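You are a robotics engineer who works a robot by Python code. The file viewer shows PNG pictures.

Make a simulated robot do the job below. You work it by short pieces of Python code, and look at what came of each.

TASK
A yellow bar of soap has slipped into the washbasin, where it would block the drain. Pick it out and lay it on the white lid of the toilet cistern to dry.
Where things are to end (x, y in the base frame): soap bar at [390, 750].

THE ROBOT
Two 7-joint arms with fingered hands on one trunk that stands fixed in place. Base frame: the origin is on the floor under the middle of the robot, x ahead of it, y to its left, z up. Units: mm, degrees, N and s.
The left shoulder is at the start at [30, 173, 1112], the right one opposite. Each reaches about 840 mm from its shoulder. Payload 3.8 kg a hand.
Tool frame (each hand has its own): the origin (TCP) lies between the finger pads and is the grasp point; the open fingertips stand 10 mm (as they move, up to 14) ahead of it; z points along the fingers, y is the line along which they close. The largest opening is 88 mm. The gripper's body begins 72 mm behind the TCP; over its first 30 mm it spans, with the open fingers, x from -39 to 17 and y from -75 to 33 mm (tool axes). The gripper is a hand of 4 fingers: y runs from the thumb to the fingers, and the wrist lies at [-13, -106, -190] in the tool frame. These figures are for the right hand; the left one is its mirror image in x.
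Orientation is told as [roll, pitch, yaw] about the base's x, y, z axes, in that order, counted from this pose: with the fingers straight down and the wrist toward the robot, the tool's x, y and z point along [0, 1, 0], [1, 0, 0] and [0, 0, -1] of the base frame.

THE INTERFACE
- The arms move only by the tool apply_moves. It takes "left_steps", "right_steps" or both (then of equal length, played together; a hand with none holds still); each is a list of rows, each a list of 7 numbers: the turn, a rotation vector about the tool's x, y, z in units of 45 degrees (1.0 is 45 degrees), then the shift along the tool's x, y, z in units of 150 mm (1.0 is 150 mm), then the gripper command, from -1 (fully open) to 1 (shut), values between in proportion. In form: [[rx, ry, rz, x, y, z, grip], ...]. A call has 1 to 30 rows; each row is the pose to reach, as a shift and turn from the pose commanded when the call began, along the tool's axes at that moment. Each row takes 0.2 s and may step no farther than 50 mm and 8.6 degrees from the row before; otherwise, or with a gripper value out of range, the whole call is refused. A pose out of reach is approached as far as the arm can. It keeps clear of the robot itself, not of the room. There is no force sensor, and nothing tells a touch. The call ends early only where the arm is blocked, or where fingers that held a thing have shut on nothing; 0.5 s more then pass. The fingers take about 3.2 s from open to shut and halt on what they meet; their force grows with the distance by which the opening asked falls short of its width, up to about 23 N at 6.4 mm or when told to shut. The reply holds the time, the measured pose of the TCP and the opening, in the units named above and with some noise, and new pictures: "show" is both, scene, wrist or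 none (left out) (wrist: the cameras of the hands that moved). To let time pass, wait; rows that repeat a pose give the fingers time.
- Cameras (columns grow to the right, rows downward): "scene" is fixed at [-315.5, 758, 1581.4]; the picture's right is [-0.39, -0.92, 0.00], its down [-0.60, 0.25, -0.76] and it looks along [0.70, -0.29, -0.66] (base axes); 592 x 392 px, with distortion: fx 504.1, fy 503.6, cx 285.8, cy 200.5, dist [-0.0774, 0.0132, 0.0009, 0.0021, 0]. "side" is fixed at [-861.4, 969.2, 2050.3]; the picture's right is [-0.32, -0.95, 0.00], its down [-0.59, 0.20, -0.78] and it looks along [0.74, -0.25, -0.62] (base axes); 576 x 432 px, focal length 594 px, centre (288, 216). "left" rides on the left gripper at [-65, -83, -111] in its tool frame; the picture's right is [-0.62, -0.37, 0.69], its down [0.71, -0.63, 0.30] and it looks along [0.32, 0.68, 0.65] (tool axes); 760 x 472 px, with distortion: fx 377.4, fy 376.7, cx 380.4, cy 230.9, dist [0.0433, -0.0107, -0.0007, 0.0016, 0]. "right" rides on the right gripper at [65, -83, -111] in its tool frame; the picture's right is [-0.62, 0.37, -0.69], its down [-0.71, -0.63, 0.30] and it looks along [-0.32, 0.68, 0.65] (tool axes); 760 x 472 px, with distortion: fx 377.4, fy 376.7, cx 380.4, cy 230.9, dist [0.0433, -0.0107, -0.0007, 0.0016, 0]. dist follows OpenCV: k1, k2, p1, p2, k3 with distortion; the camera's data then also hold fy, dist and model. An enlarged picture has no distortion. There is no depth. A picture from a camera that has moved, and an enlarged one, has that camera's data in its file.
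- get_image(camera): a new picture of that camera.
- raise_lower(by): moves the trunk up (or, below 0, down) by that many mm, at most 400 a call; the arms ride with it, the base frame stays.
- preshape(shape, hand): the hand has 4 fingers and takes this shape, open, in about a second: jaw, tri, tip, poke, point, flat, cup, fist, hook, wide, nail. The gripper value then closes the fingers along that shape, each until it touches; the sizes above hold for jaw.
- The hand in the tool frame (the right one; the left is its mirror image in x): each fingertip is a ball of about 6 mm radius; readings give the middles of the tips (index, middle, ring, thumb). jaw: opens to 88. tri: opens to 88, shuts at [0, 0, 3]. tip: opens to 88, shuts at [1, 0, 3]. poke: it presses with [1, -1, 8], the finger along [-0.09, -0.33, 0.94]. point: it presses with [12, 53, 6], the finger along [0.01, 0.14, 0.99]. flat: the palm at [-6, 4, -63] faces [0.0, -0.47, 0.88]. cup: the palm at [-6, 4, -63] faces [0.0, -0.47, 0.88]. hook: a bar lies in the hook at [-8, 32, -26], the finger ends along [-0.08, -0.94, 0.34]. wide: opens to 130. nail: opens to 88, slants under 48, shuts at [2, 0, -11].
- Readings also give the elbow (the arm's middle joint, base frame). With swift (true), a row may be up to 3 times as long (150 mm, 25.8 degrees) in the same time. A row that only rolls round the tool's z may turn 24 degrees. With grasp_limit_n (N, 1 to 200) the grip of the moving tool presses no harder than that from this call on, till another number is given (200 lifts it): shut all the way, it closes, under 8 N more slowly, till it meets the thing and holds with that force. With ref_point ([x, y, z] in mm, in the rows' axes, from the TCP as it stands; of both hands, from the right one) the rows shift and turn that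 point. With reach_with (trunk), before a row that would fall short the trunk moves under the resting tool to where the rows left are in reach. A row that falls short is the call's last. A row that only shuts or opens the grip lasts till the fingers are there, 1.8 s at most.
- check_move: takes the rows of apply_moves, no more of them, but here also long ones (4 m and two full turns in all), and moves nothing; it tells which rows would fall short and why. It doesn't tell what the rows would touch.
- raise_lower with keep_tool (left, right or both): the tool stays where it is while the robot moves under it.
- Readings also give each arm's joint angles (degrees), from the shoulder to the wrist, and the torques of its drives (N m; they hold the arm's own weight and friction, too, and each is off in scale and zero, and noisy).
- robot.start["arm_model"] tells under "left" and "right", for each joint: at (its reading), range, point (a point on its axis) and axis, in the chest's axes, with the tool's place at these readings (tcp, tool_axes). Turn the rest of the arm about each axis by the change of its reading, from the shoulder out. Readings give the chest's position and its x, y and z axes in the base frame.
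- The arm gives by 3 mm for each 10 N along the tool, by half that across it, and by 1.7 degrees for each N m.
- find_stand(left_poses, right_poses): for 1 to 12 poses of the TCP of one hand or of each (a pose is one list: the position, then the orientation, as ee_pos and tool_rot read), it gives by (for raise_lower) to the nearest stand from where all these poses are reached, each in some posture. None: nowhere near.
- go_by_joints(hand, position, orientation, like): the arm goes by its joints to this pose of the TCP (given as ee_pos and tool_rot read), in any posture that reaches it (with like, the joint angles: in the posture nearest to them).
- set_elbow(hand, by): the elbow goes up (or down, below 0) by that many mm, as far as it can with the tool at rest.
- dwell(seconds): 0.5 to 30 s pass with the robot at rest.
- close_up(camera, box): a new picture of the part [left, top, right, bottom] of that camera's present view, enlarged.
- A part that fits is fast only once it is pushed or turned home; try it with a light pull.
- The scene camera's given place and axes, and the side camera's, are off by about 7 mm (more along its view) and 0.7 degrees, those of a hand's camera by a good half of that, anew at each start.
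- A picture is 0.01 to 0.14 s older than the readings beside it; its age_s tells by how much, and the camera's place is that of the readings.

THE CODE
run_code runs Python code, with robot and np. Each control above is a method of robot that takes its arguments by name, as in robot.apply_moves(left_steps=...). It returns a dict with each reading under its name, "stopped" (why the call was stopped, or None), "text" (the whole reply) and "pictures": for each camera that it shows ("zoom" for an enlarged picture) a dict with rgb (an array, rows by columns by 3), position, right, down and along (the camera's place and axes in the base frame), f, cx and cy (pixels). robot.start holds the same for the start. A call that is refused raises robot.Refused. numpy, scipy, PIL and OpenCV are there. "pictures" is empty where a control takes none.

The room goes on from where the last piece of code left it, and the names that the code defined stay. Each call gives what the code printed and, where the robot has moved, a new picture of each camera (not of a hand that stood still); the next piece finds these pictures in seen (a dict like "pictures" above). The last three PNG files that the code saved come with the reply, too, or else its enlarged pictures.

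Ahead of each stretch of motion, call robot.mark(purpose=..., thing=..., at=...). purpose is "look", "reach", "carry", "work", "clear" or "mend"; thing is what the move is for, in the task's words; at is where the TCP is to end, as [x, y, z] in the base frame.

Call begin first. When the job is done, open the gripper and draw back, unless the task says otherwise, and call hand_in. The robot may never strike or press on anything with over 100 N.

Request:
begin()

```text
The code runs in /workdir/runs/start0.
time: 0.0
left_ee_pos: [385.9, 405.1, 1080.1]
left_tool_rot: [-0.1, 0.1, 0.1]
left_width: 87.6
left_shape: jaw
left_fingertips: [[-5.7, 49.2, 2.1], [9.0, 49.5, 3.2], [23.4, 49.6, -0.2], [-0.2, -49.3, 0.9]]
left_joint angles: [27.1, -2.8, -7.8, 117.4, 15.6, 25.3, -53.5]
left_joint torques: [-1.52, -7.69, 2.19, -4.71, 0.19, -0.29, 0.04]
left_elbow: [45.1, 298.1, 1410.6]
right_ee_pos: [615.9, 23.6, 1012.1]
right_tool_rot: [0.0, 0.1, 0.0]
right_width: 87.6
right_shape: jaw
right_fingertips: [[4.6, 49.0, 2.1], [-9.0, 50.5, 3.4], [-23.4, 50.2, -0.3], [0.1, -49.2, 1.5]]
right_joint angles: [-35.4, 51.3, -20.3, 79.6, -34.7, 27.4, 47.3]
right_joint torques: [-3.96, -18.02, 0.42, -3.45, -0.19, -0.33, 0.02]
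right_elbow: [257.4, -94.6, 1328.4]
trunk travel left (down, up): [-119.0, 471.0]
chest position: [-0.4, -0.6, 1110.6]
chest axes: [[1.0, -0.0002, -0.0003], [0.0002, 1.0, -0.0001], [0.0003, 0.0001, 1.0]]
at 0 s; pictures: scene, right, left, side
```

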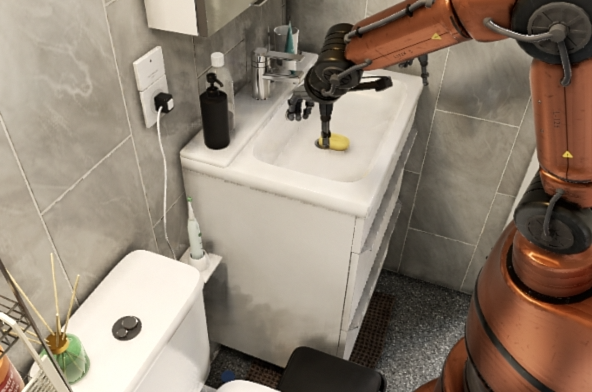

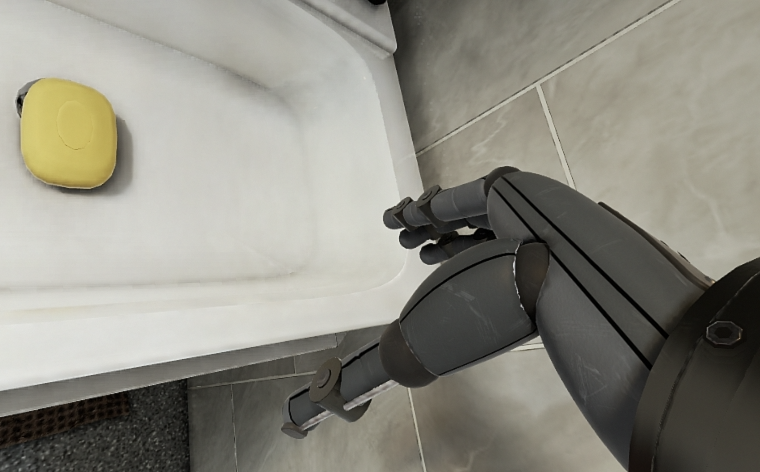

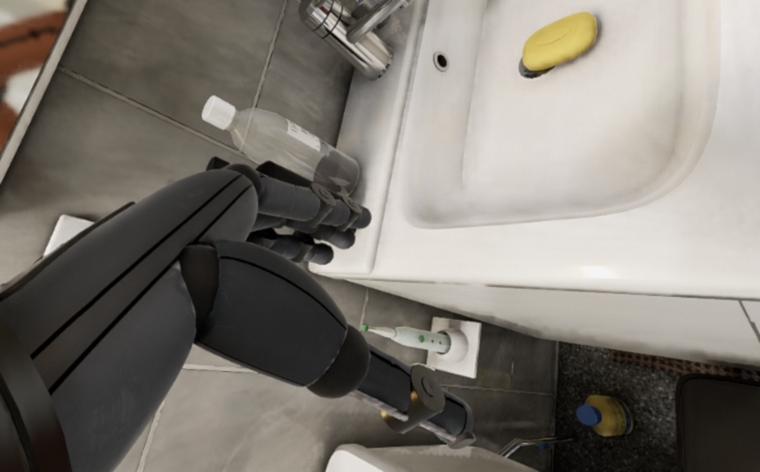

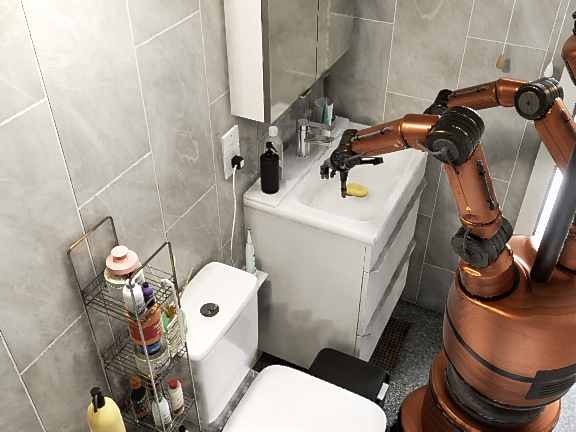

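```python
import cv2
from PIL import Image
S=robot.start
print(S.keys())
for k,p in S['pictures'].items():
    print(k,{a:(b if a!='rgb' else b.shape) for a,b in p.items()})
print(S['arm_model'])
z1=robot.close_up(camera='scene',box=[290,110,380,170])
z2=robot.close_up(camera='side',box=[320,165,392,219])
z3=robot.close_up(camera='scene',box=[40,220,240,392])
for z in (z1,z2,z3): print({a:(b if a!='rgb' else b.shape) for a,b in z['pictures']['zoom'].items()})
```

```text
dict_keys(['stopped', 'text', 'time', 'left_ee_pos', 'left_tool_rot', 'left_width', 'left_shape', 'left_fingertips', 'left_joint angles', 'left_joint torques', 'left_elbow', 'right_ee_pos', 'right_tool_rot', 'right_width', 'right_shape', 'right_fingertips', 'right_joint angles', 'right_joint torques', 'right_elbow', 'trunk travel left (down, up)', 'chest position', 'chest axes', 'pictures', 'arm_model'])
scene {'position': array([-315.5,  758. , 1581.4]), 'right': array([-0.3865, -0.9223,  0.    ]), 'down': array([-0.6041,  0.2532, -0.7556]), 'along': array([ 0.6969, -0.292 , -0.655 ]), 'f': 504.1, 'cx': 285.8, 'cy': 200.5, 'fy': 503.6, 'dist': array([-0.0774,  0.0132,  0.0009,  0.0021,  0.    ]), 'model': 'radial', 'age_s': 0.051, 'rgb': (392, 592, 3)}
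right {'position': array([ 533.3,   89.8, 1123.6]), 'right': array([ 0.3685, -0.6202,  0.6924]), 'down': array([-0.6301, -0.7143, -0.3044]), 'along': array([ 0.6834, -0.3242, -0.6541]), 'f': 377.4, 'cx': 380.4, 'cy': 230.9, 'fy': 376.7, 'dist': array([ 0.0433, -0.0107, -0.0007,  0.0016,  0.    ]), 'model': 'radial', 'age_s': 0.038, 'rgb': (472, 760, 3)}
left {'position': array([ 303.6,  340.3, 1189.3]), 'right': array([-0.3693, -0.6194, -0.6928]), 'down': array([-0.6294,  0.7152, -0.304 ]), 'along': array([ 0.6838,  0.3238, -0.6539]), 'f': 377.4, 'cx': 380.4, 'cy': 230.9, 'fy': 376.7, 'dist': array([ 0.0433, -0.0107, -0.0007,  0.0016,  0.    ]), 'model': 'radial', 'age_s': 0.027, 'rgb': (472, 760, 3)}
side {'position': array([-861.4,  969.2, 2050.3]), 'right': array([-0.3186, -0.9479,  0.    ]), 'down': array([-0.5874,  0.1974, -0.7849]), 'along': array([ 0.744 , -0.25  , -0.6196]), 'f': 593.5, 'cx': 288.0, 'cy': 216.0, 'age_s': 0.074, 'rgb': (432, 576, 3)}
{'left': {'at': [27.13, -2.79, -7.79, 117.38, 15.6, 25.32, -53.53], 'range': [[-129.0, 129.0], [-84.0, 118.0], [-147.0, 147.0], [2.0, 147.0], [-164.0, 164.0], [-115.0, 115.0], [-172.0, 172.0]], 'point': [[29.8, 119.1, -148.3], [29.7, 173.3, 0.3], [25.5, 204.4, 91.8], [44.7, 296.6, 299.9], [127.9, 348.5, 273.1], [279.1, 418.1, 158.0], [321.3, 418.1, 102.1]], 'axis': [[-0.0002, 0.3428, 0.9394], [-0.456, 0.836, -0.3052], [0.0435, -0.3215, -0.9459], [-0.5722, 0.7681, -0.2874], [-0.7472, -0.3439, 0.5687], [-0.642, 0.5945, -0.4841], [-0.6021, 0.0, 0.7985]], 'slides': [False, False, False, False, False, False, False], 'tcp': [385.1, 405.5, -31.8], 'tool_axes': [[0.0001, 1.0, 0.0001], [1.0, -0.0001, 0.0003], [0.0003, 0.0001, -1.0]]}, 'right': {'at': [-35.39, 51.25, -20.29, 79.56, -34.69, 27.35, 47.33], 'range': [[-129.0, 129.0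], [-84.0, 118.0], [-147.0, 147.0], [2.0, 147.0], [-164.0, 164.0], [-115.0, 115.0], [-172.0, 172.0]], 'point': [[29.8, -119.3, -148.3], [29.7, -173.6, 0.2], [91.2, -153.3, 72.1], [258.8, -95.2, 216.1], [351.2, -57.7, 196.7], [509.7, 10.7, 91.1], [551.9, 10.7, 35.2]], 'axis': [[0.0002, 0.343, -0.9393], [-0.5792, 0.7658, 0.2795], [0.6356, 0.2096, 0.743], [-0.3663, 0.9291, 0.0513], [0.7835, 0.3377, -0.5216], [-0.5869, 0.6781, -0.4425], [0.6021, 0.0, -0.7985]], 'slides': [False, False, False, False, False, False, False], 'tcp': [615.7, 23.3, -98.7], 'tool_axes': [[0.0003, 1.0, 0.0002], [1.0, -0.0003, 0.0003], [0.0003, 0.0002, -1.0]]}}
{'position': array([-315.5,  758. , 1581.4]), 'right': array([-0.3865, -0.9223,  0.    ]), 'down': array([-0.6041,  0.2532, -0.7556]), 'along': array([ 0.6969, -0.292 , -0.655 ]), 'f': 3268.6, 'cx': -24.2, 'cy': 590.4, 'age_s': 0.051, 'rgb': (393, 592, 3)}
{'position': array([-861.4,  969.2, 2050.3]), 'right': array([-0.3186, -0.9479,  0.    ]), 'down': array([-0.5874,  0.1974, -0.7849]), 'along': array([ 0.744 , -0.25  , -0.6196]), 'f': 4747.6, 'cx': -256.0, 'cy': 408.0, 'age_s': 0.074, 'rgb': (432, 576, 3)}
{'position': array([-315.5,  758. , 1581.4]), 'right': array([-0.3865, -0.9223,  0.    ]), 'down': array([-0.6041,  0.2532, -0.7556]), 'along': array([ 0.6969, -0.292 , -0.655 ]), 'f': 1111.4, 'cx': 626.5, 'cy': -43.2, 'age_s': 0.051, 'rgb': (393, 592, 3)}
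at 0 s; pictures: 002_zoom.png, 003_zoom.png, 004_zoom.png
```

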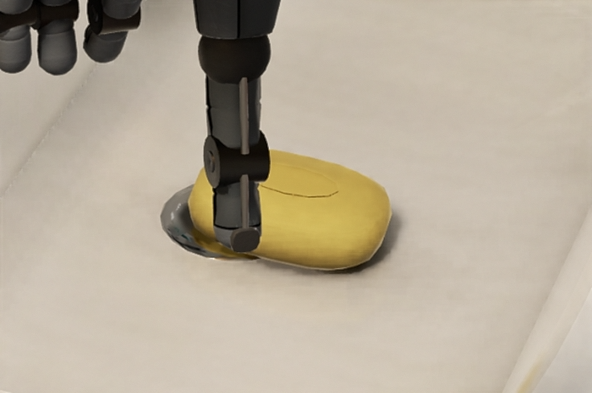

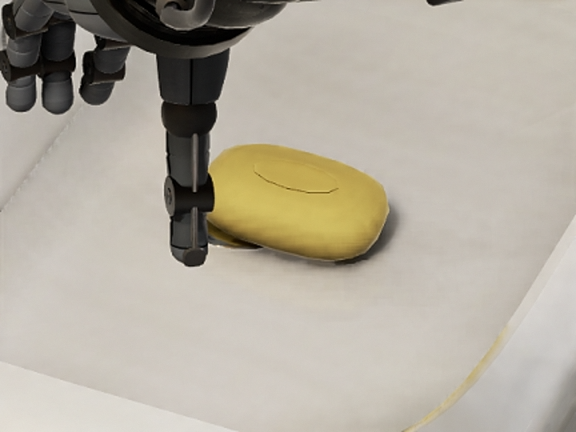

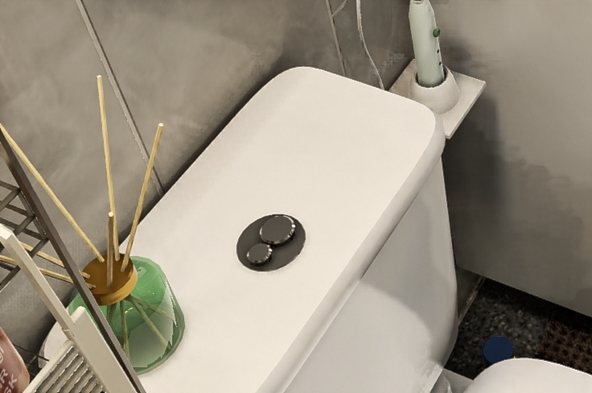

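```python
Z={}
Z['scene']=z1['pictures']['zoom'];Z['side']=z2['pictures']['zoom'];Zc=z3['pictures']['zoom']
Z['left']=robot.close_up(camera='left',box=[490,0,620,90])['pictures']['zoom']
Z['right']=robot.close_up(camera='right',box=[0,60,190,210])['pictures']['zoom']
Zs=robot.close_up(camera='side',box=[150,240,290,370])['pictures']['zoom']
P0=S['pictures']
def ray(p,u,v):
    K=np.array([[p['f'],0,p['cx']],[0,p.get('fy',p['f']),p['cy']],[0,0,1.]])
    d=p.get('dist',None)
    if d is None: d=np.zeros(5)
    x,y=cv2.undistortPoints(np.array([[[u,v]]],float),K,np.array(d,float))[0,0]
    r=x*np.array(p['right'])+y*np.array(p['down'])+np.array(p['along'])
    return np.array(p['position'],float),r/np.linalg.norm(r)
def proj(p,X):
    X=np.atleast_2d(np.array(X,float))-np.array(p['position'])
    R=np.array([p['right'],p['down'],p['along']])
    K=np.array([[p['f'],0,p['cx']],[0,p.get('fy',p['f']),p['cy']],[0,0,1.]])
    d=p.get('dist',None)
    if d is None: d=np.zeros(5)
    return cv2.projectPoints(X@R.T,np.zeros(3),np.zeros(3),K,np.array(d,float))[0][:,0]
def tri(obs):
    A=np.zeros((3,3));b=np.zeros(3);rs=[]
    for p,u,v in obs:
        o,r=ray(p,u,v);M=np.eye(3)-np.outer(r,r);A+=M;b+=M@o;rs.append((o,M))
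    X=np.linalg.solve(A,b)
    return X.round(1),[round(float(np.linalg.norm(M@(X-o))),1) for o,M in rs]
def onz(p,u,v,z):
    o,r=ray(p,u,v);return (o+r*(z-o[2])/r[2]).round(1)
def ymask(p):
    h=cv2.cvtColor(np.ascontiguousarray(p['rgb']).astype(np.uint8),cv2.COLOR_RGB2HSV)
    m=((h[...,0]>18)&(h[...,0]<35)&(h[...,1]>110)&(h[...,2]>90)).astype(np.uint8)
    n,l,st,c=cv2.connectedComponentsWithStats(m)
    i=1+np.argmax(st[1:,4]);return (l==i),c[i],st[i]
obs=[]
for k in Z:
    m,c,st=ymask(Z[k]);print(k,c,st,{a:b for a,b in Z[k].items() if a!='rgb'});obs.append((Z[k],*c))
print(tri(obs));print(tri(obs[2:]))
```

```text
scene [318.85200621 213.08719457] [  244   150   146   119 12237] {'position': array([-315.5,  758. , 1581.4]), 'right': array([-0.3865, -0.9223,  0.    ]), 'down': array([-0.6041,  0.2532, -0.7556]), 'along': array([ 0.6969, -0.292 , -0.655 ]), 'f': 3268.6, 'cx': -24.2, 'cy': 590.4, 'age_s': 0.051}
side [295.89886914 201.19308562] [  207   145   180   115 15475] {'position': array([-861.4,  969.2, 2050.3]), 'right': array([-0.3186, -0.9479,  0.    ]), 'down': array([-0.5874,  0.1974, -0.7849]), 'along': array([ 0.744 , -0.25  , -0.6196]), 'f': 4747.6, 'cx': -256.0, 'cy': 408.0, 'age_s': 0.074}
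left [405.22866327 218.54984657] [  215    69   377   299 75281] {'position': array([ 303.6,  340.3, 1189.3]), 'right': array([-0.3693, -0.6194, -0.6928]), 'down': array([-0.6294,  0.7152, -0.304 ]), 'along': array([ 0.6838,  0.3238, -0.6539]), 'f': 2004.2, 'cx': -526.8, 'cy': 1205.0, 'age_s': 0.027}
right [253.3024778  235.62296824] [  111    65   288   336 81887] {'position': array([ 533.3,   89.8, 1123.6]), 'right': array([ 0.3685, -0.6202,  0.6924]), 'down': array([-0.6301, -0.7143, -0.3044]), 'along': array([ 0.6834, -0.3242, -0.6541]), 'f': 1203.0, 'cx': 1225.2, 'cy': 536.6, 'age_s': 0.038}
(array([683.6, 189.4, 807.7]), [7.3, 6.2, 4.6, 1.0])
(array([688.4, 191.4, 801. ]), [1.1, 1.1])
at 0 s; pictures: 005_zoom.png, 006_zoom.png, 007_zoom.png
```

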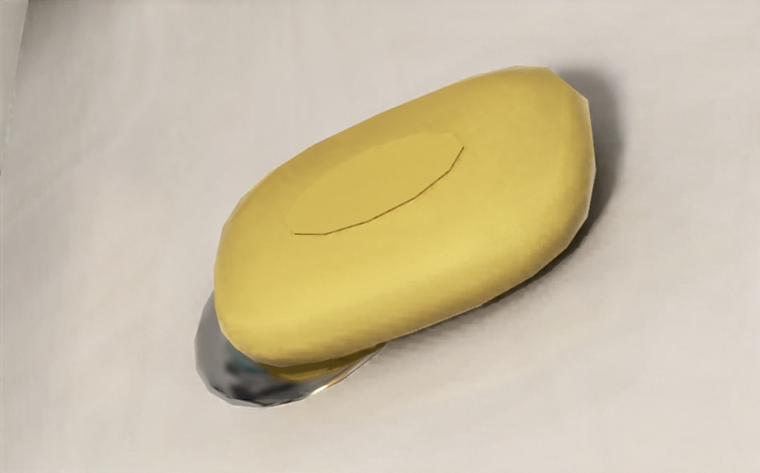

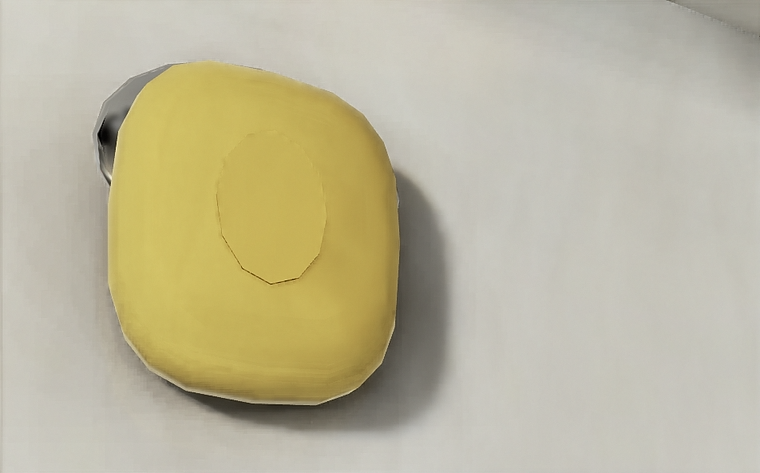

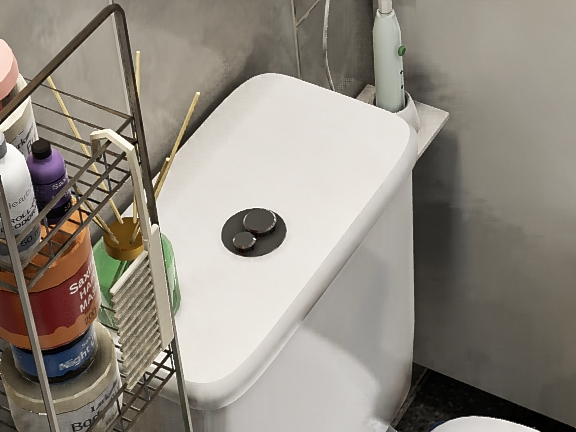

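```python
from scipy.optimize import least_squares
from scipy.spatial.transform import Rotation as Rot
def sup_pts(a,b,c,e1,e2,n=48):
    u,v=np.meshgrid(np.linspace(-np.pi/2,np.pi/2,n//2+1),np.linspace(-np.pi,np.pi,2*n,endpoint=False))
    f=lambda w,e:np.sign(w)*np.abs(w)**e
    return np.stack([a*f(np.cos(u),e1)*f(np.cos(v),e2),b*f(np.cos(u),e1)*f(np.sin(v),e2),c*f(np.sin(u),e1)],-1).reshape(-1,3)
ang=np.linspace(0,2*np.pi,36,endpoint=False);D=np.stack([np.cos(ang),np.sin(ang)],1)
def supp(p):
    m,c,st=ymask(p);pts=np.argwhere(m)[:,::-1];return (pts@D.T).max(0)
sp={k:supp(Z[k]) for k in ('left','right','side')}
def res(q):
    X=sup_pts(*q[6:11])@Rot.from_euler('xyz',q[3:6],degrees=True).as_matrix().T+q[:3]
    r=[]
    for i,k in enumerate(('left','right','side')):
        p=Z[k];sc=np.linalg.norm(q[:3]-p['position'])/p['f']
        off=q[11+2*i:13+2*i]
        rr=((proj(p,X)+off/sc)@D.T).max(0)-sp[k]
        if k=='side': rr=rr*(D[:,0]>-0.6)
        r+=list(rr*sc/0.5);r+=list(off/(20 if k=='side' else 5))
    return np.array(r)
for yaw0 in (20,50):
    o=least_squares(res,[688,191,801,0,0,yaw0,45,30,14,.7,.6]+[0]*6,diff_step=None,x_scale=[1]*9+[.05,.05]+[1]*6)
    print(o.cost,o.x.round(2))
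print('oval',tri([(Z['left'],375,184),(Z['right'],272,206)]))
print('button',tri([(Zc,270,242),(Zs,253,232)]))
def ortho(p,z,x0,x1,y0,y1,s=1.0):
    xs=np.arange(x1,x0,-1/s);ys=np.arange(y1,y0,-1/s)
    Y,X=np.meshgrid(ys,xs)
    W=np.stack([X,Y,np.full_like(X,z)],-1).reshape(-1,3)
    uv=proj(p,W).reshape(len(xs),len(ys),2).astype(np.float32)
    im=cv2.remap(np.ascontiguousarray(p['rgb']).astype(np.uint8),uv[...,0],uv[...,1],cv2.INTER_LINEAR)
    for x in range(int(np.ceil(x0/100))*100,x1,100):
        r=int((x1-x)*s);cv2.line(im,(0,r),(im.shape[1],r),(255,0,0),1);cv2.putText(im,str(x),(0,r),0,.4,(0,0,255))
    for y in range(int(np.ceil(y0/100))*100,y1,100):
        c=int((y1-y)*s);cv2.line(im,(c,0),(c,im.shape[0]),(255,0,0),1);cv2.putText(im,str(y),(c,12),0,.4,(0,0,255))
    return im
ims=[ortho(P0[k],870,200,1100,-200,700,0.7) for k in ('scene','side','left','right')]
Image.fromarray(np.vstack([np.hstack(ims[:2]),np.hstack(ims[2:])])).save('o.png')
```

```text
11.17492700394559 [ 6.9157e+02  1.8780e+02  8.0121e+02 -7.8000e-01 -7.0000e-02  4.4870e+01
  4.0690e+01  2.6550e+01  1.3850e+01  6.0000e-01  6.4000e-01 -5.1800e+00
  6.3400e+00 -5.2400e+00 -1.0000e+00 -3.2000e-01 -6.5200e+00]
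11.174911442105847 [ 6.9157e+02  1.8780e+02  8.0121e+02 -7.8000e-01 -7.0000e-02  4.4870e+01
  4.0690e+01  2.6550e+01  1.3850e+01  6.0000e-01  6.4000e-01 -5.1800e+00
  6.3400e+00 -5.2400e+00 -1.0000e+00 -3.2000e-01 -6.5200e+00]
oval (array([691.3, 191.6, 812.8]), [1.3, 1.3])
button (array([262.8, 817.8, 844.3]), [0.1, 0.1])
at 0 s; pictures: o.png
```

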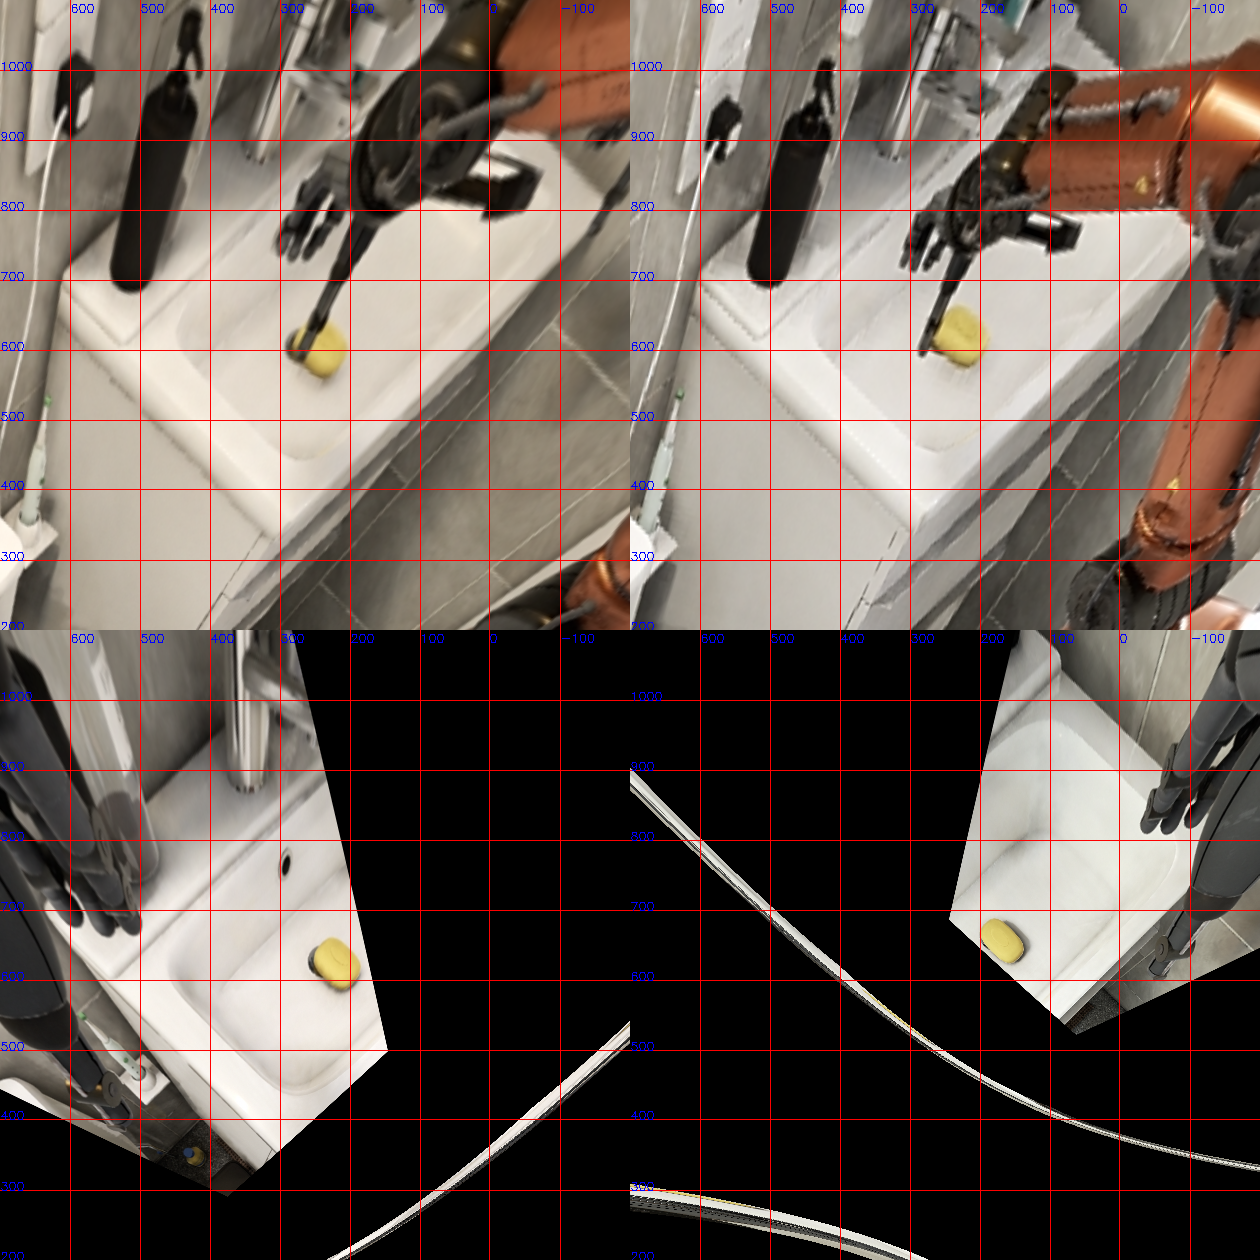

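```python
A={}
A['scene']=robot.close_up(camera='scene',box=[230,15,350,115])['pictures']['zoom']
A['side']=robot.close_up(camera='side',box=[270,90,370,170])['pictures']['zoom']
A['left']=robot.close_up(camera='left',box=[280,0,480,120])['pictures']['zoom']
```

```text
at 0 s; pictures: 008_zoom.png, 009_zoom.png, 010_zoom.png
```

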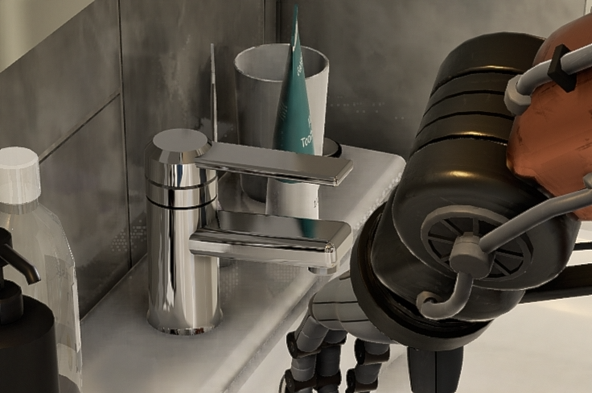

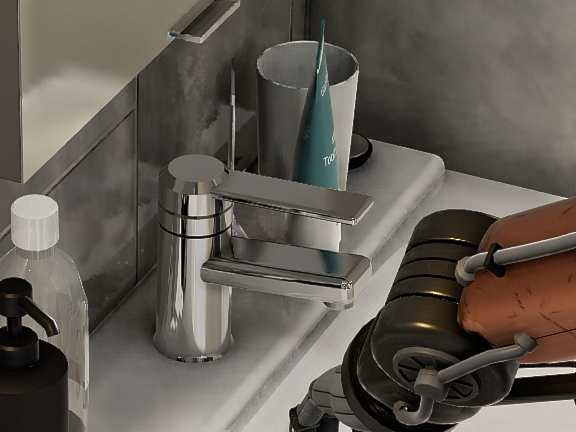

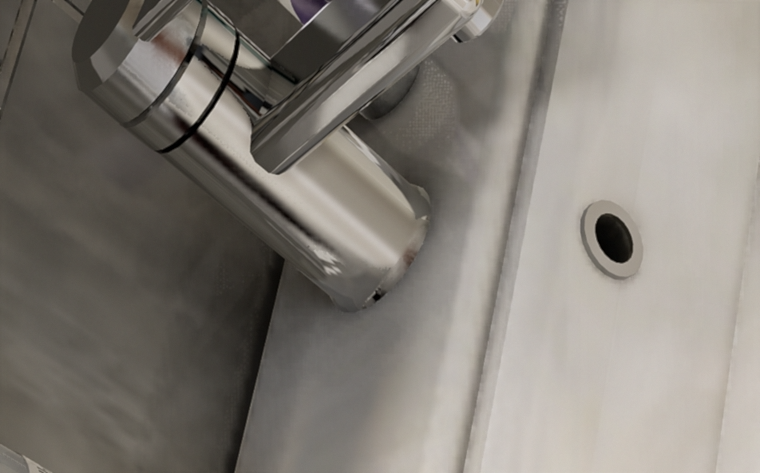

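```python
B={}
B['scene']=robot.close_up(camera='scene',box=[110,185,270,305])['pictures']['zoom']
B['side']=robot.close_up(camera='side',box=[190,220,290,300])['pictures']['zoom']
B['left']=robot.close_up(camera='left',box=[310,300,580,472])['pictures']['zoom']
```

```text
at 0 s; pictures: 011_zoom.png, 012_zoom.png, 013_zoom.png
```

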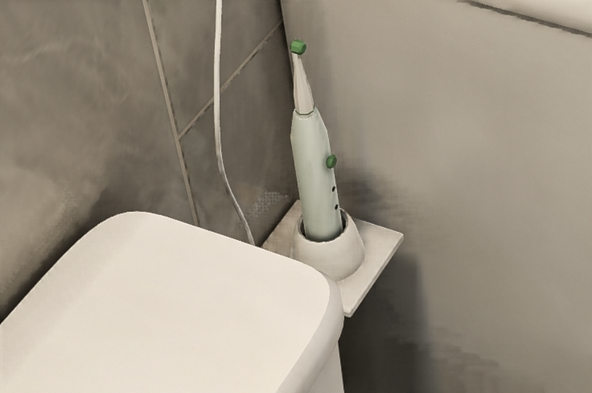

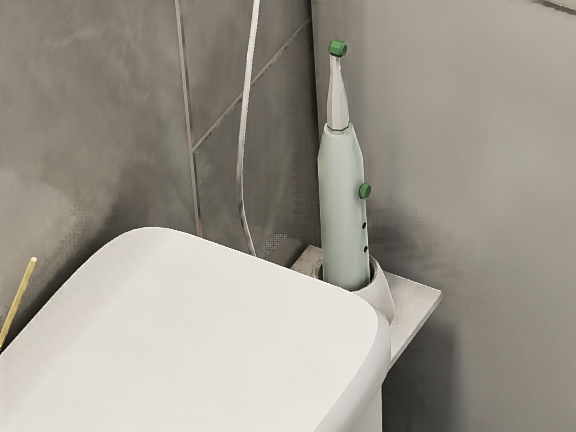

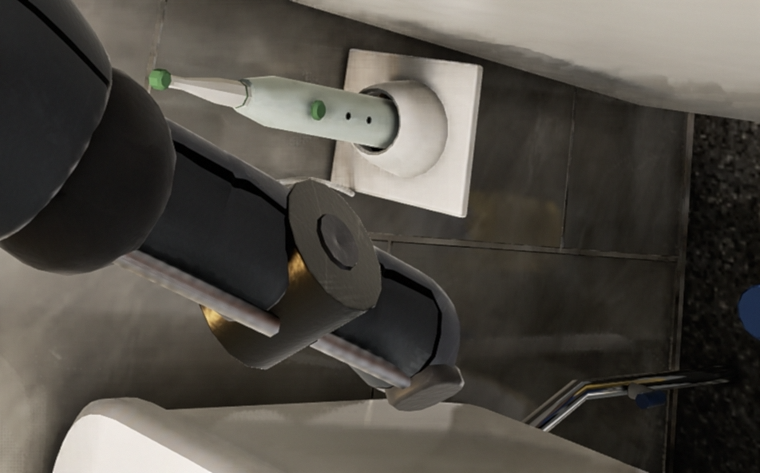

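```python
def Rtool(rpy):
    return Rot.from_euler('xyz',rpy,degrees=True).as_matrix()@np.array([[0,1,0],[1,0,0],[0,0,-1.]]).T
Rl=Rtool(S['left_tool_rot']);tl=np.array(S['left_ee_pos'])
tips=np.array(S['left_fingertips'])@Rl.T+tl
for k in('scene','side'):print(k,proj(Z[k],tips).round())
print('left',proj(P0['left'],tips).round(1))
feat={
'brush':[('scene',B['scene'],298,47),('side',B['side'],338,48),('left',B['left'],159,80)],
'btn':[('scene',B['scene'],331,161),('side',B['side'],365,190),('left',B['left'],317,110)],
'dot1':[('scene',B['scene'],333.5,189),('side',B['side'],363.5,226),('left',B['left'],348,116)],
'dot2':[('scene',B['scene'],336.5,206.5),('side',B['side'],365.5,248.5),('left',B['left'],369,120)],
'shelf':[('scene',B['scene'],403,234),('side',B['side'],441,291),('left',B['left'],477,65)],
'aer':[('scene',A['scene'],321,269),('side',A['side'],338,304),('left',A['left'],478,20)],
'taptop':[('scene',A['scene'],180,139),('side',A['side'],196,167),('left',A['left'],99,22)],
'soap':[('scene',Z['scene'],290,210),('side',Z['side'],294,202),('left',Z['left'],405,217),('right',Z['right'],253,234)],
'oval':[('side',Z['side'],296,174),('left',Z['left'],375,184),('right',Z['right'],272,206)],
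'flush':[('scene',Zc,270.5,242.5),('side',Zs,253.5,232.5)],
'fb1':[('scene',Zc,277,228),('side',Zs,260,219)],
'fb2':[('scene',Zc,259,253),('side',Zs,244,240)],
'reed1':[('scene',Zc,99,77),('side',Zs,138,52)],
'reed2':[('scene',Zc,161,125),('side',Zs,197,94)],
'cap':[('scene',A['scene'],13,160),('side',A['side'],34,207),('left',P0['left'],208,108)],
}
known=[('scene',Z['scene'],104,46,tips[0]),('scene',Z['scene'],57,57,tips[1]),('scene',Z['scene'],12,55,tips[2]),
('side',Z['side'],96,89,tips[0]),('side',Z['side'],58,98,tips[1]),('side',Z['side'],21,97,tips[2])]
cams=['scene','side','left','right']
def corr(p,c):
    R=Rot.from_rotvec(np.radians(c[3:])).as_matrix();q=dict(p)
    q['position']=np.array(p['position'])+c[:3]
    for a in('right','down','along'):q[a]=R@np.array(p[a])
    return q
names=list(feat)
X0=np.array([tri([o[1:] for o in feat[n]])[0] for n in names])
def rb(q):
    C={k:q[6*i:6*i+6] for i,k in enumerate(cams)};X=q[24:].reshape(-1,3);r=[]
    for k in cams:
        s=1 if k in('scene','side') else .55
        r+=list(C[k][:3]/(6*s))+list(C[k][3:]/(.5*s))
    for n,x in zip(names,X):
        for k,p,u,v in feat[n]:
            r+=list((proj(corr(p,C[k]),x)[0]-[u,v])*np.linalg.norm(x-p['position'])/p['f']/(1.5 if n in('soap','aer','cap') else .7))
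    for k,p,u,v,x in known:
        r+=list((proj(corr(p,C[k]),x)[0]-[u,v])*np.linalg.norm(x-p['position'])/p['f']/1.5)
    return np.array(r)
o=least_squares(rb,np.r_[np.zeros(24),X0.ravel()])
cov=np.linalg.inv(o.jac.T@o.jac);sd=np.sqrt(np.diag(cov))
C={k:o.x[6*i:6*i+6] for i,k in enumerate(cams)}
print(o.cost,{k:v.round(2) for k,v in C.items()})
for n,x,s in zip(names,o.x[24:].reshape(-1,3),sd[24:].reshape(-1,3)):print(n,x.round(1),s.round(1))
zl=o.x[24:].reshape(-1,3)[names.index('flush')][2]
ims=[ortho(corr(p,C[k]),zl,100,650,550,1100,1.1) for k,p in (('scene',Zc),('side',Zs))]
for im in ims: cv2.circle(im,(int((1100-750)*1.1),int((650-390)*1.1)),5,(0,160,0),2)
Image.fromarray(np.hstack(ims)).save('o.png')
```

```text
scene [[114.  31.]
 [ 68.  44.]
 [ 23.  44.]
 [248. 207.]]
side [[ 97. 100.]
 [ 58. 110.]
 [ 21. 109.]
 [189. 254.]]
left [[363.7 217.3]
 [347.2 239.1]
 [325.2 257.3]
 [460.3 425.1]]
8.790453982949602 {'scene': array([ 6.78, -3.23,  2.46, -0.17,  0.25, -0.04]), 'side': array([ 1.  , -0.66,  0.93,  0.27,  0.09, -0.14]), 'left': array([-4.11, -2.85,  2.35, -0.13, -0.27,  0.02]), 'right': array([ 2.05, -1.27,  0.69, -0.04, -0.09, -0.05])}
brush [583.3 617.3 823. ] [3.  1.4 2.8]
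btn [574.3 607.6 712.9] [3.1 1.6 3.1]
dot1 [575.8 609.1 681.6] [3.2 1.7 3.3]
dot2 [575.5 608.6 662.1] [3.2 1.8 3.4]
shelf [587.  556.8 597.9] [3.3 1.9 3.6]
aer [760.9 272.9 962.8] [6.6 2.6 4.1]
taptop [ 830.4  345.8 1036.9] [4.3 1.9 2.6]
soap [689.2 188.4 803.7] [3.7 2.  3.5]
oval [691.3 188.2 816.7] [3.7 1.9 3.4]
flush [297.7 814.8 802.9] [5.5 1.9 6.3]
fb1 [304.5 807.  809.8] [5.6 1.8 6.4]
fb2 [287.8 824.8 807.3] [5.3 1.9 6.2]
reed1 [ 309.7  884.5 1019.7] [5.8 1.7 5.3]
reed2 [ 253.1  850.2 1015.4] [6.  1.6 5.9]
cap [ 720.9  487.1 1095.6] [4.1 1.6 2.4]
at 0 s; pictures: o.png
```

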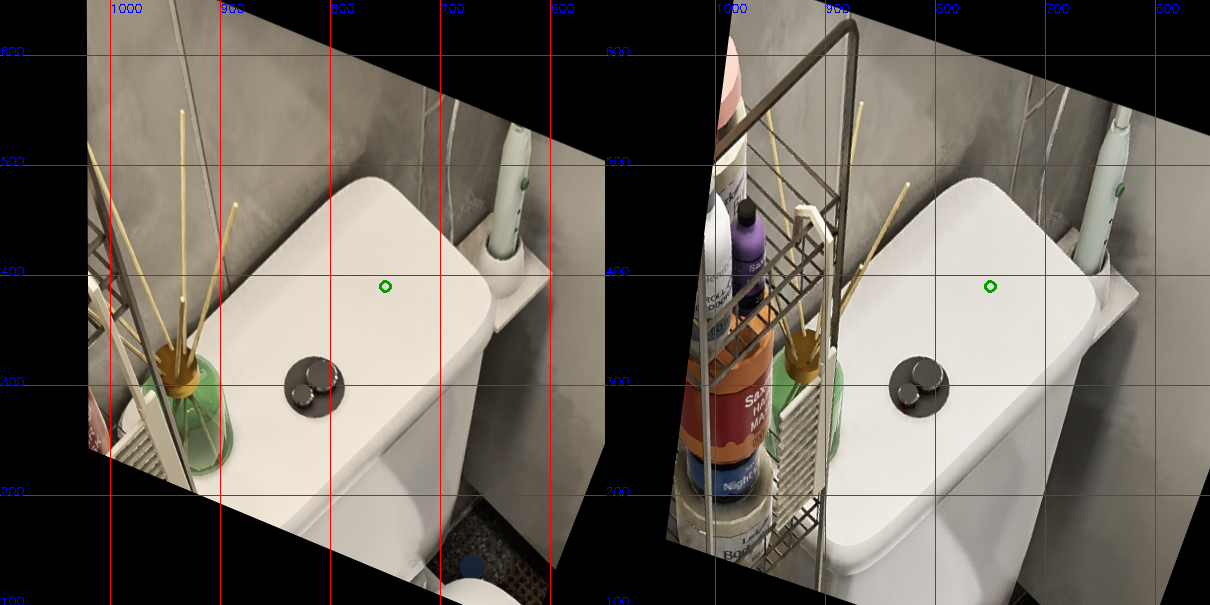

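```python
cmd={'p':np.array([385.5,405.2,1079.6]),'R':Rtool([0,0,0])}
def rows_for(poses,grips,base=None):
    b=base or cmd;rows=[]
    for (p,R),g in zip(poses,grips):
        rv=Rot.from_matrix(b['R'].T@R).as_rotvec(degrees=True)/45
        rows.append([float(x) for x in (*rv,*(b['R'].T@(np.array(p)-b['p'])/150),g)])
    return rows
def Rg(yaw,tilt=0): return Rtool([0,0,yaw])@Rot.from_euler('y',tilt,degrees=True).as_matrix()
def rpy(R): return Rot.from_matrix(R@np.array([[0,1,0],[1,0,0],[0,0,-1.]])).as_euler('xyz',degrees=True)
for t in (0,5,10):
    R=Rg(-45,t);print(t,'wrist',np.array([686,185,807])+R@[13,-106,-190])
    print(robot.check_move(left_steps=rows_for([([686,185,885],R),([686,185,807],R),([670,200,950],R),([450,550,960],Rg(10,t)),([390,750,880],Rg(45,t)),([390,750,818],Rg(45,t))],[-1]*6))['text'])
    print(robot.find_stand(left_poses=[[686,185,807,*map(float,rpy(R))],[390,750,818,*map(float,rpy(Rg(45,t)))]])['text'])
```

```text
0 wrist [620.23906935 269.14570696 997.        ]
every row is in reach
left fingertips at the last pose, as now bent (base frame): [[428.0, 782.0, 816.0], [419.0, 792.0, 815.0], [409.0, 802.0, 818.0], [355.0, 715.0, 817.0]]
by: None
5 wrist [608.49469036 257.40132797 997.41001729]
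every row is in reach
left fingertips at the last pose, as now bent (base frame): [[428.0, 782.0, 815.0], [419.0, 792.0, 816.0], [409.0, 802.0, 820.0], [354.0, 715.0, 817.0]]
by: -100.0
10 wrist [596.76973356 245.67637118 996.37089938]
every row is in reach
left fingertips at the last pose, as now bent (base frame): [[428.0, 782.0, 815.0], [419.0, 792.0, 817.0], [409.0, 802.0, 822.0], [354.0, 715.0, 817.0]]
by: -100.0
at 0 s; pictures: scene, side
```

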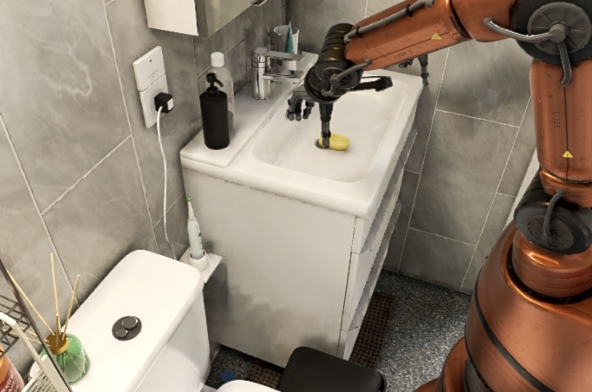

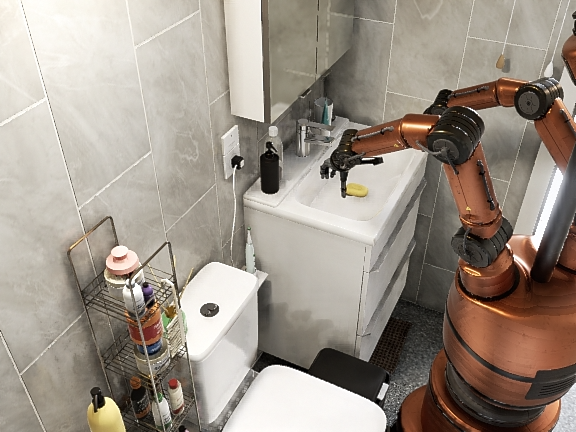

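```python
from scipy.spatial.transform import Slerp
from math import comb
def path(ctrl,R1,n,rot_span=(0,1)):
    P=np.array([cmd['p']]+[np.array(c,float) for c in ctrl]);k=len(P)-1
    t=np.linspace(0,1,400);Bz=sum(comb(k,i)*(t**i*(1-t)**(k-i))[:,None]*P[i] for i in range(k+1))
    L=np.r_[0,np.cumsum(np.linalg.norm(np.diff(Bz,axis=0),axis=1))];L=L/max(L[-1],1e-9)
    sl=Slerp([0,1],Rot.from_matrix([cmd['R'],R1]));out=[]
    for i in range(1,n+1):
        u=i/n;s=u*u*(3-2*u)
        p=np.array([np.interp(s,L,Bz[:,j]) for j in range(3)])
        out.append((p,sl(np.clip((s-rot_span[0])/(rot_span[1]-rot_span[0]),0,1)).as_matrix()))
    return out
def steps(ps):
    q=[(cmd['p'],cmd['R'])]+ps
    return max(np.linalg.norm(a[0]-b[0]) for a,b in zip(q,q[1:])),max(np.degrees(Rot.from_matrix(a[1].T@b[1]).magnitude()) for a,b in zip(q,q[1:]))
def run(ps,g,**kw):
    gs=g if hasattr(g,'__len__') else [g]*len(ps)
    r=robot.apply_moves(left_steps=rows_for(ps,gs),**kw)
    cmd['p'],cmd['R']=np.array(ps[-1][0],float),ps[-1][1]
    print(r['text']);return r
RG=Rg(-45,5)
ps=path([[560,280,1060],[680,188,980],[686,185,870]],RG,14,(0,.9))
print(steps(ps))
robot.mark(purpose='reach',thing='soap bar',at=[686,185,807])
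r=run(ps,-1)
```

```text
(np.float64(48.85344187887738), np.float64(5.351746817316342))
time: 3.6
left_ee_pos: [686.7, 186.1, 871.3]
left_tool_rot: [4.7, 0.0, -44.7]
left_width: 87.6
left_shape: jaw
left_fingertips: [[-5.7, 49.2, 2.1], [9.0, 49.5, 3.2], [23.4, 49.6, -0.2], [-0.2, -49.3, 0.9]]
left_joint angles: [13.6, 66.8, 9.5, 52.8, 2.5, 33.8, -65.1]
left_joint torques: [-6.13, -17.92, 3.1, -4.21, 0.25, -0.27, 0.05]
left_elbow: [333.4, 268.8, 1177.9]
right_ee_pos: [616.1, 24.0, 1012.0]
right_tool_rot: [0.0, 0.1, 0.0]
right_width: 87.6
right_shape: jaw
right_fingertips: [[4.6, 49.0, 2.1], [-9.0, 50.5, 3.4], [-23.4, 50.2, -0.3], [0.1, -49.2, 1.5]]
right_joint angles: [-35.4, 51.3, -20.3, 79.5, -34.7, 27.4, 47.3]
right_joint torques: [-4.05, -18.28, 0.22, -3.61, -0.22, -0.27, 0.09]
right_elbow: [257.4, -94.6, 1328.4]
left joints allow a turn about the tool's z of: [20.0, -60.0]
trunk travel left (down, up): [-119.0, 471.0]
chest position: [-0.3, -0.6, 1110.6]
chest axes: [[1.0, 0.0, -0.0004], [0.0, 1.0, -0.0001], [0.0004, 0.0001, 1.0]]
at 4 s; pictures: scene, left, side
```

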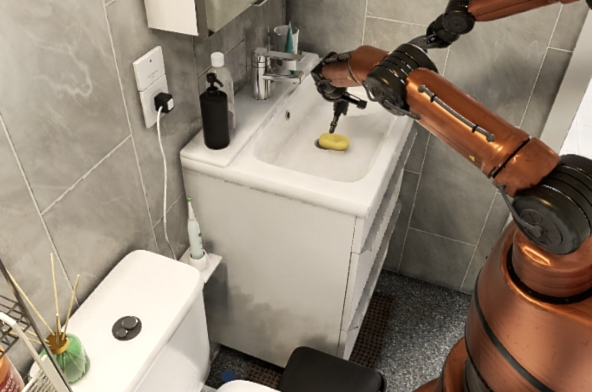

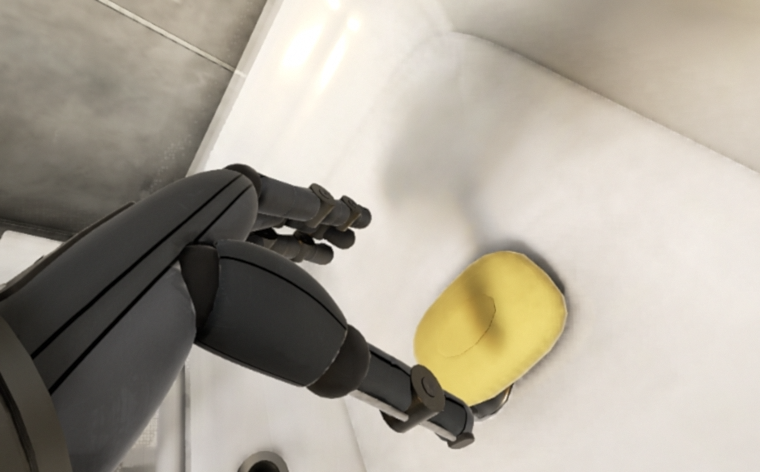

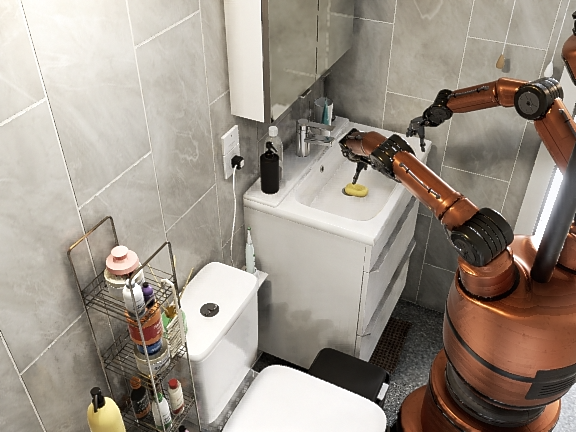

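```python
r1=r;P1=dict(seen)
Z['left2']=robot.close_up(camera='left',box=[390,230,600,430])['pictures']['zoom']
E={}
E['scene']=robot.close_up(camera='scene',box=[285,85,390,160])['pictures']['zoom']
E['right']=robot.get_image(camera='right')['pictures']['right']
sp['left2']=supp(Z['left2']);Z['scene2']=E['scene'];sp['scene2']=supp(E['scene'])
Rl1=Rtool(r1['left_tool_rot']);tl1=np.array(r1['left_ee_pos'])
q0=[689.2,188.4,803,0,0,45,40.7,26.5,13.9,.6,.64]
def soap_pts(q): return sup_pts(*q[6:11])@Rot.from_euler('xyz',q[3:6],degrees=True).as_matrix().T+q[:3]
ims=[]
for k,c in(('left2',np.zeros(6)),('scene2',C['scene'])):
    im=np.ascontiguousarray(Z[k]['rgb']).astype(np.uint8).copy()
    h=cv2.convexHull(proj(corr(Z[k],c),soap_pts(np.array(q0))).astype(np.int32));cv2.polylines(im,[h],True,(255,0,0),1)
    cs,_=cv2.findContours(ymask(Z[k])[0].astype(np.uint8),0,1);cv2.drawContours(im,cs,-1,(0,0,255),1)
    for u in proj(corr(Z[k],c),np.array(r1['left_fingertips'])@Rl1.T+tl1):cv2.circle(im,tuple(int(x) for x in u),4,(0,255,0),1)
    Image.fromarray(im).save(k+'.png')
Image.fromarray(E['right']['rgb']).save('r.png')
```

```text
at 4 s; pictures: left2.png, scene2.png, r.png
```

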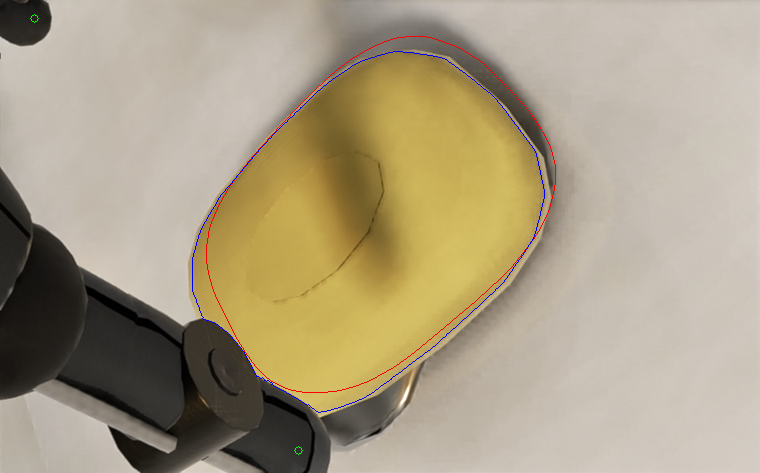

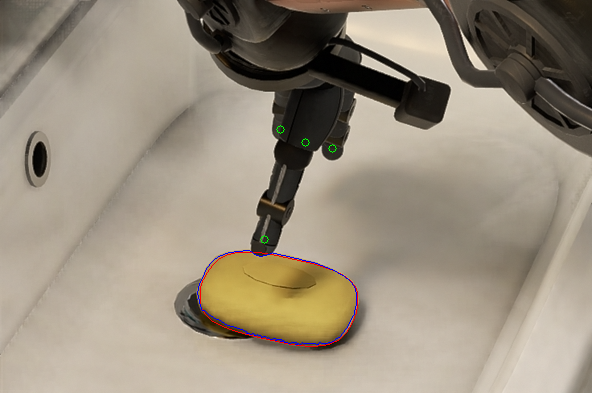

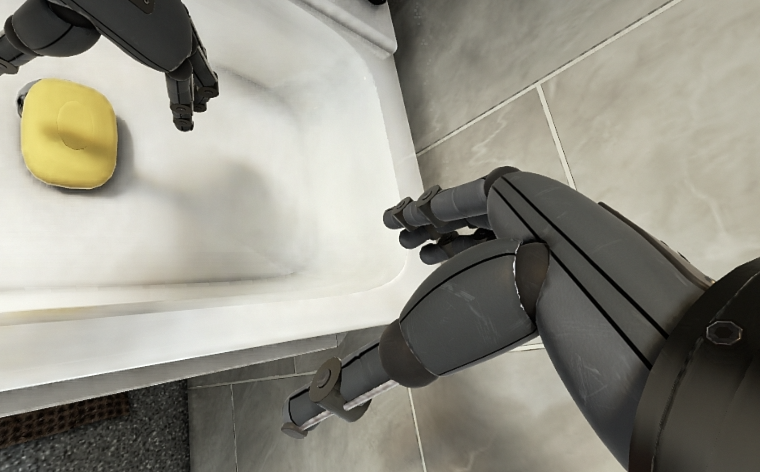

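```python
F={}
F['left']=robot.close_up(camera='left',box=[280,170,420,280])['pictures']['zoom']
F['right']=robot.close_up(camera='right',box=[0,20,240,200])['pictures']['zoom']
tips1=np.array(r1['left_fingertips'])@Rl1.T+tl1
for k in F:
    im=np.ascontiguousarray(F[k]['rgb']).astype(np.uint8).copy()
    for u,x in zip(proj(F[k],tips1),tips1):
        cv2.circle(im,tuple(int(x) for x in u),int(6*F[k]['f']/((x-F[k]['position'])@F[k]['along'])),(0,255,0),1)
    print(k,proj(F[k],tips1).round())
    Image.fromarray(im).save(k+'.png')
```

```text
left [[ 443.  197.]
 [ 372.  290.]
 [ 279.  368.]
 [ 848. 1070.]]
right [[494. 260.]
 [493. 214.]
 [496. 161.]
 [-24. 106.]]
at 4 s; pictures: left.png, right.png
```

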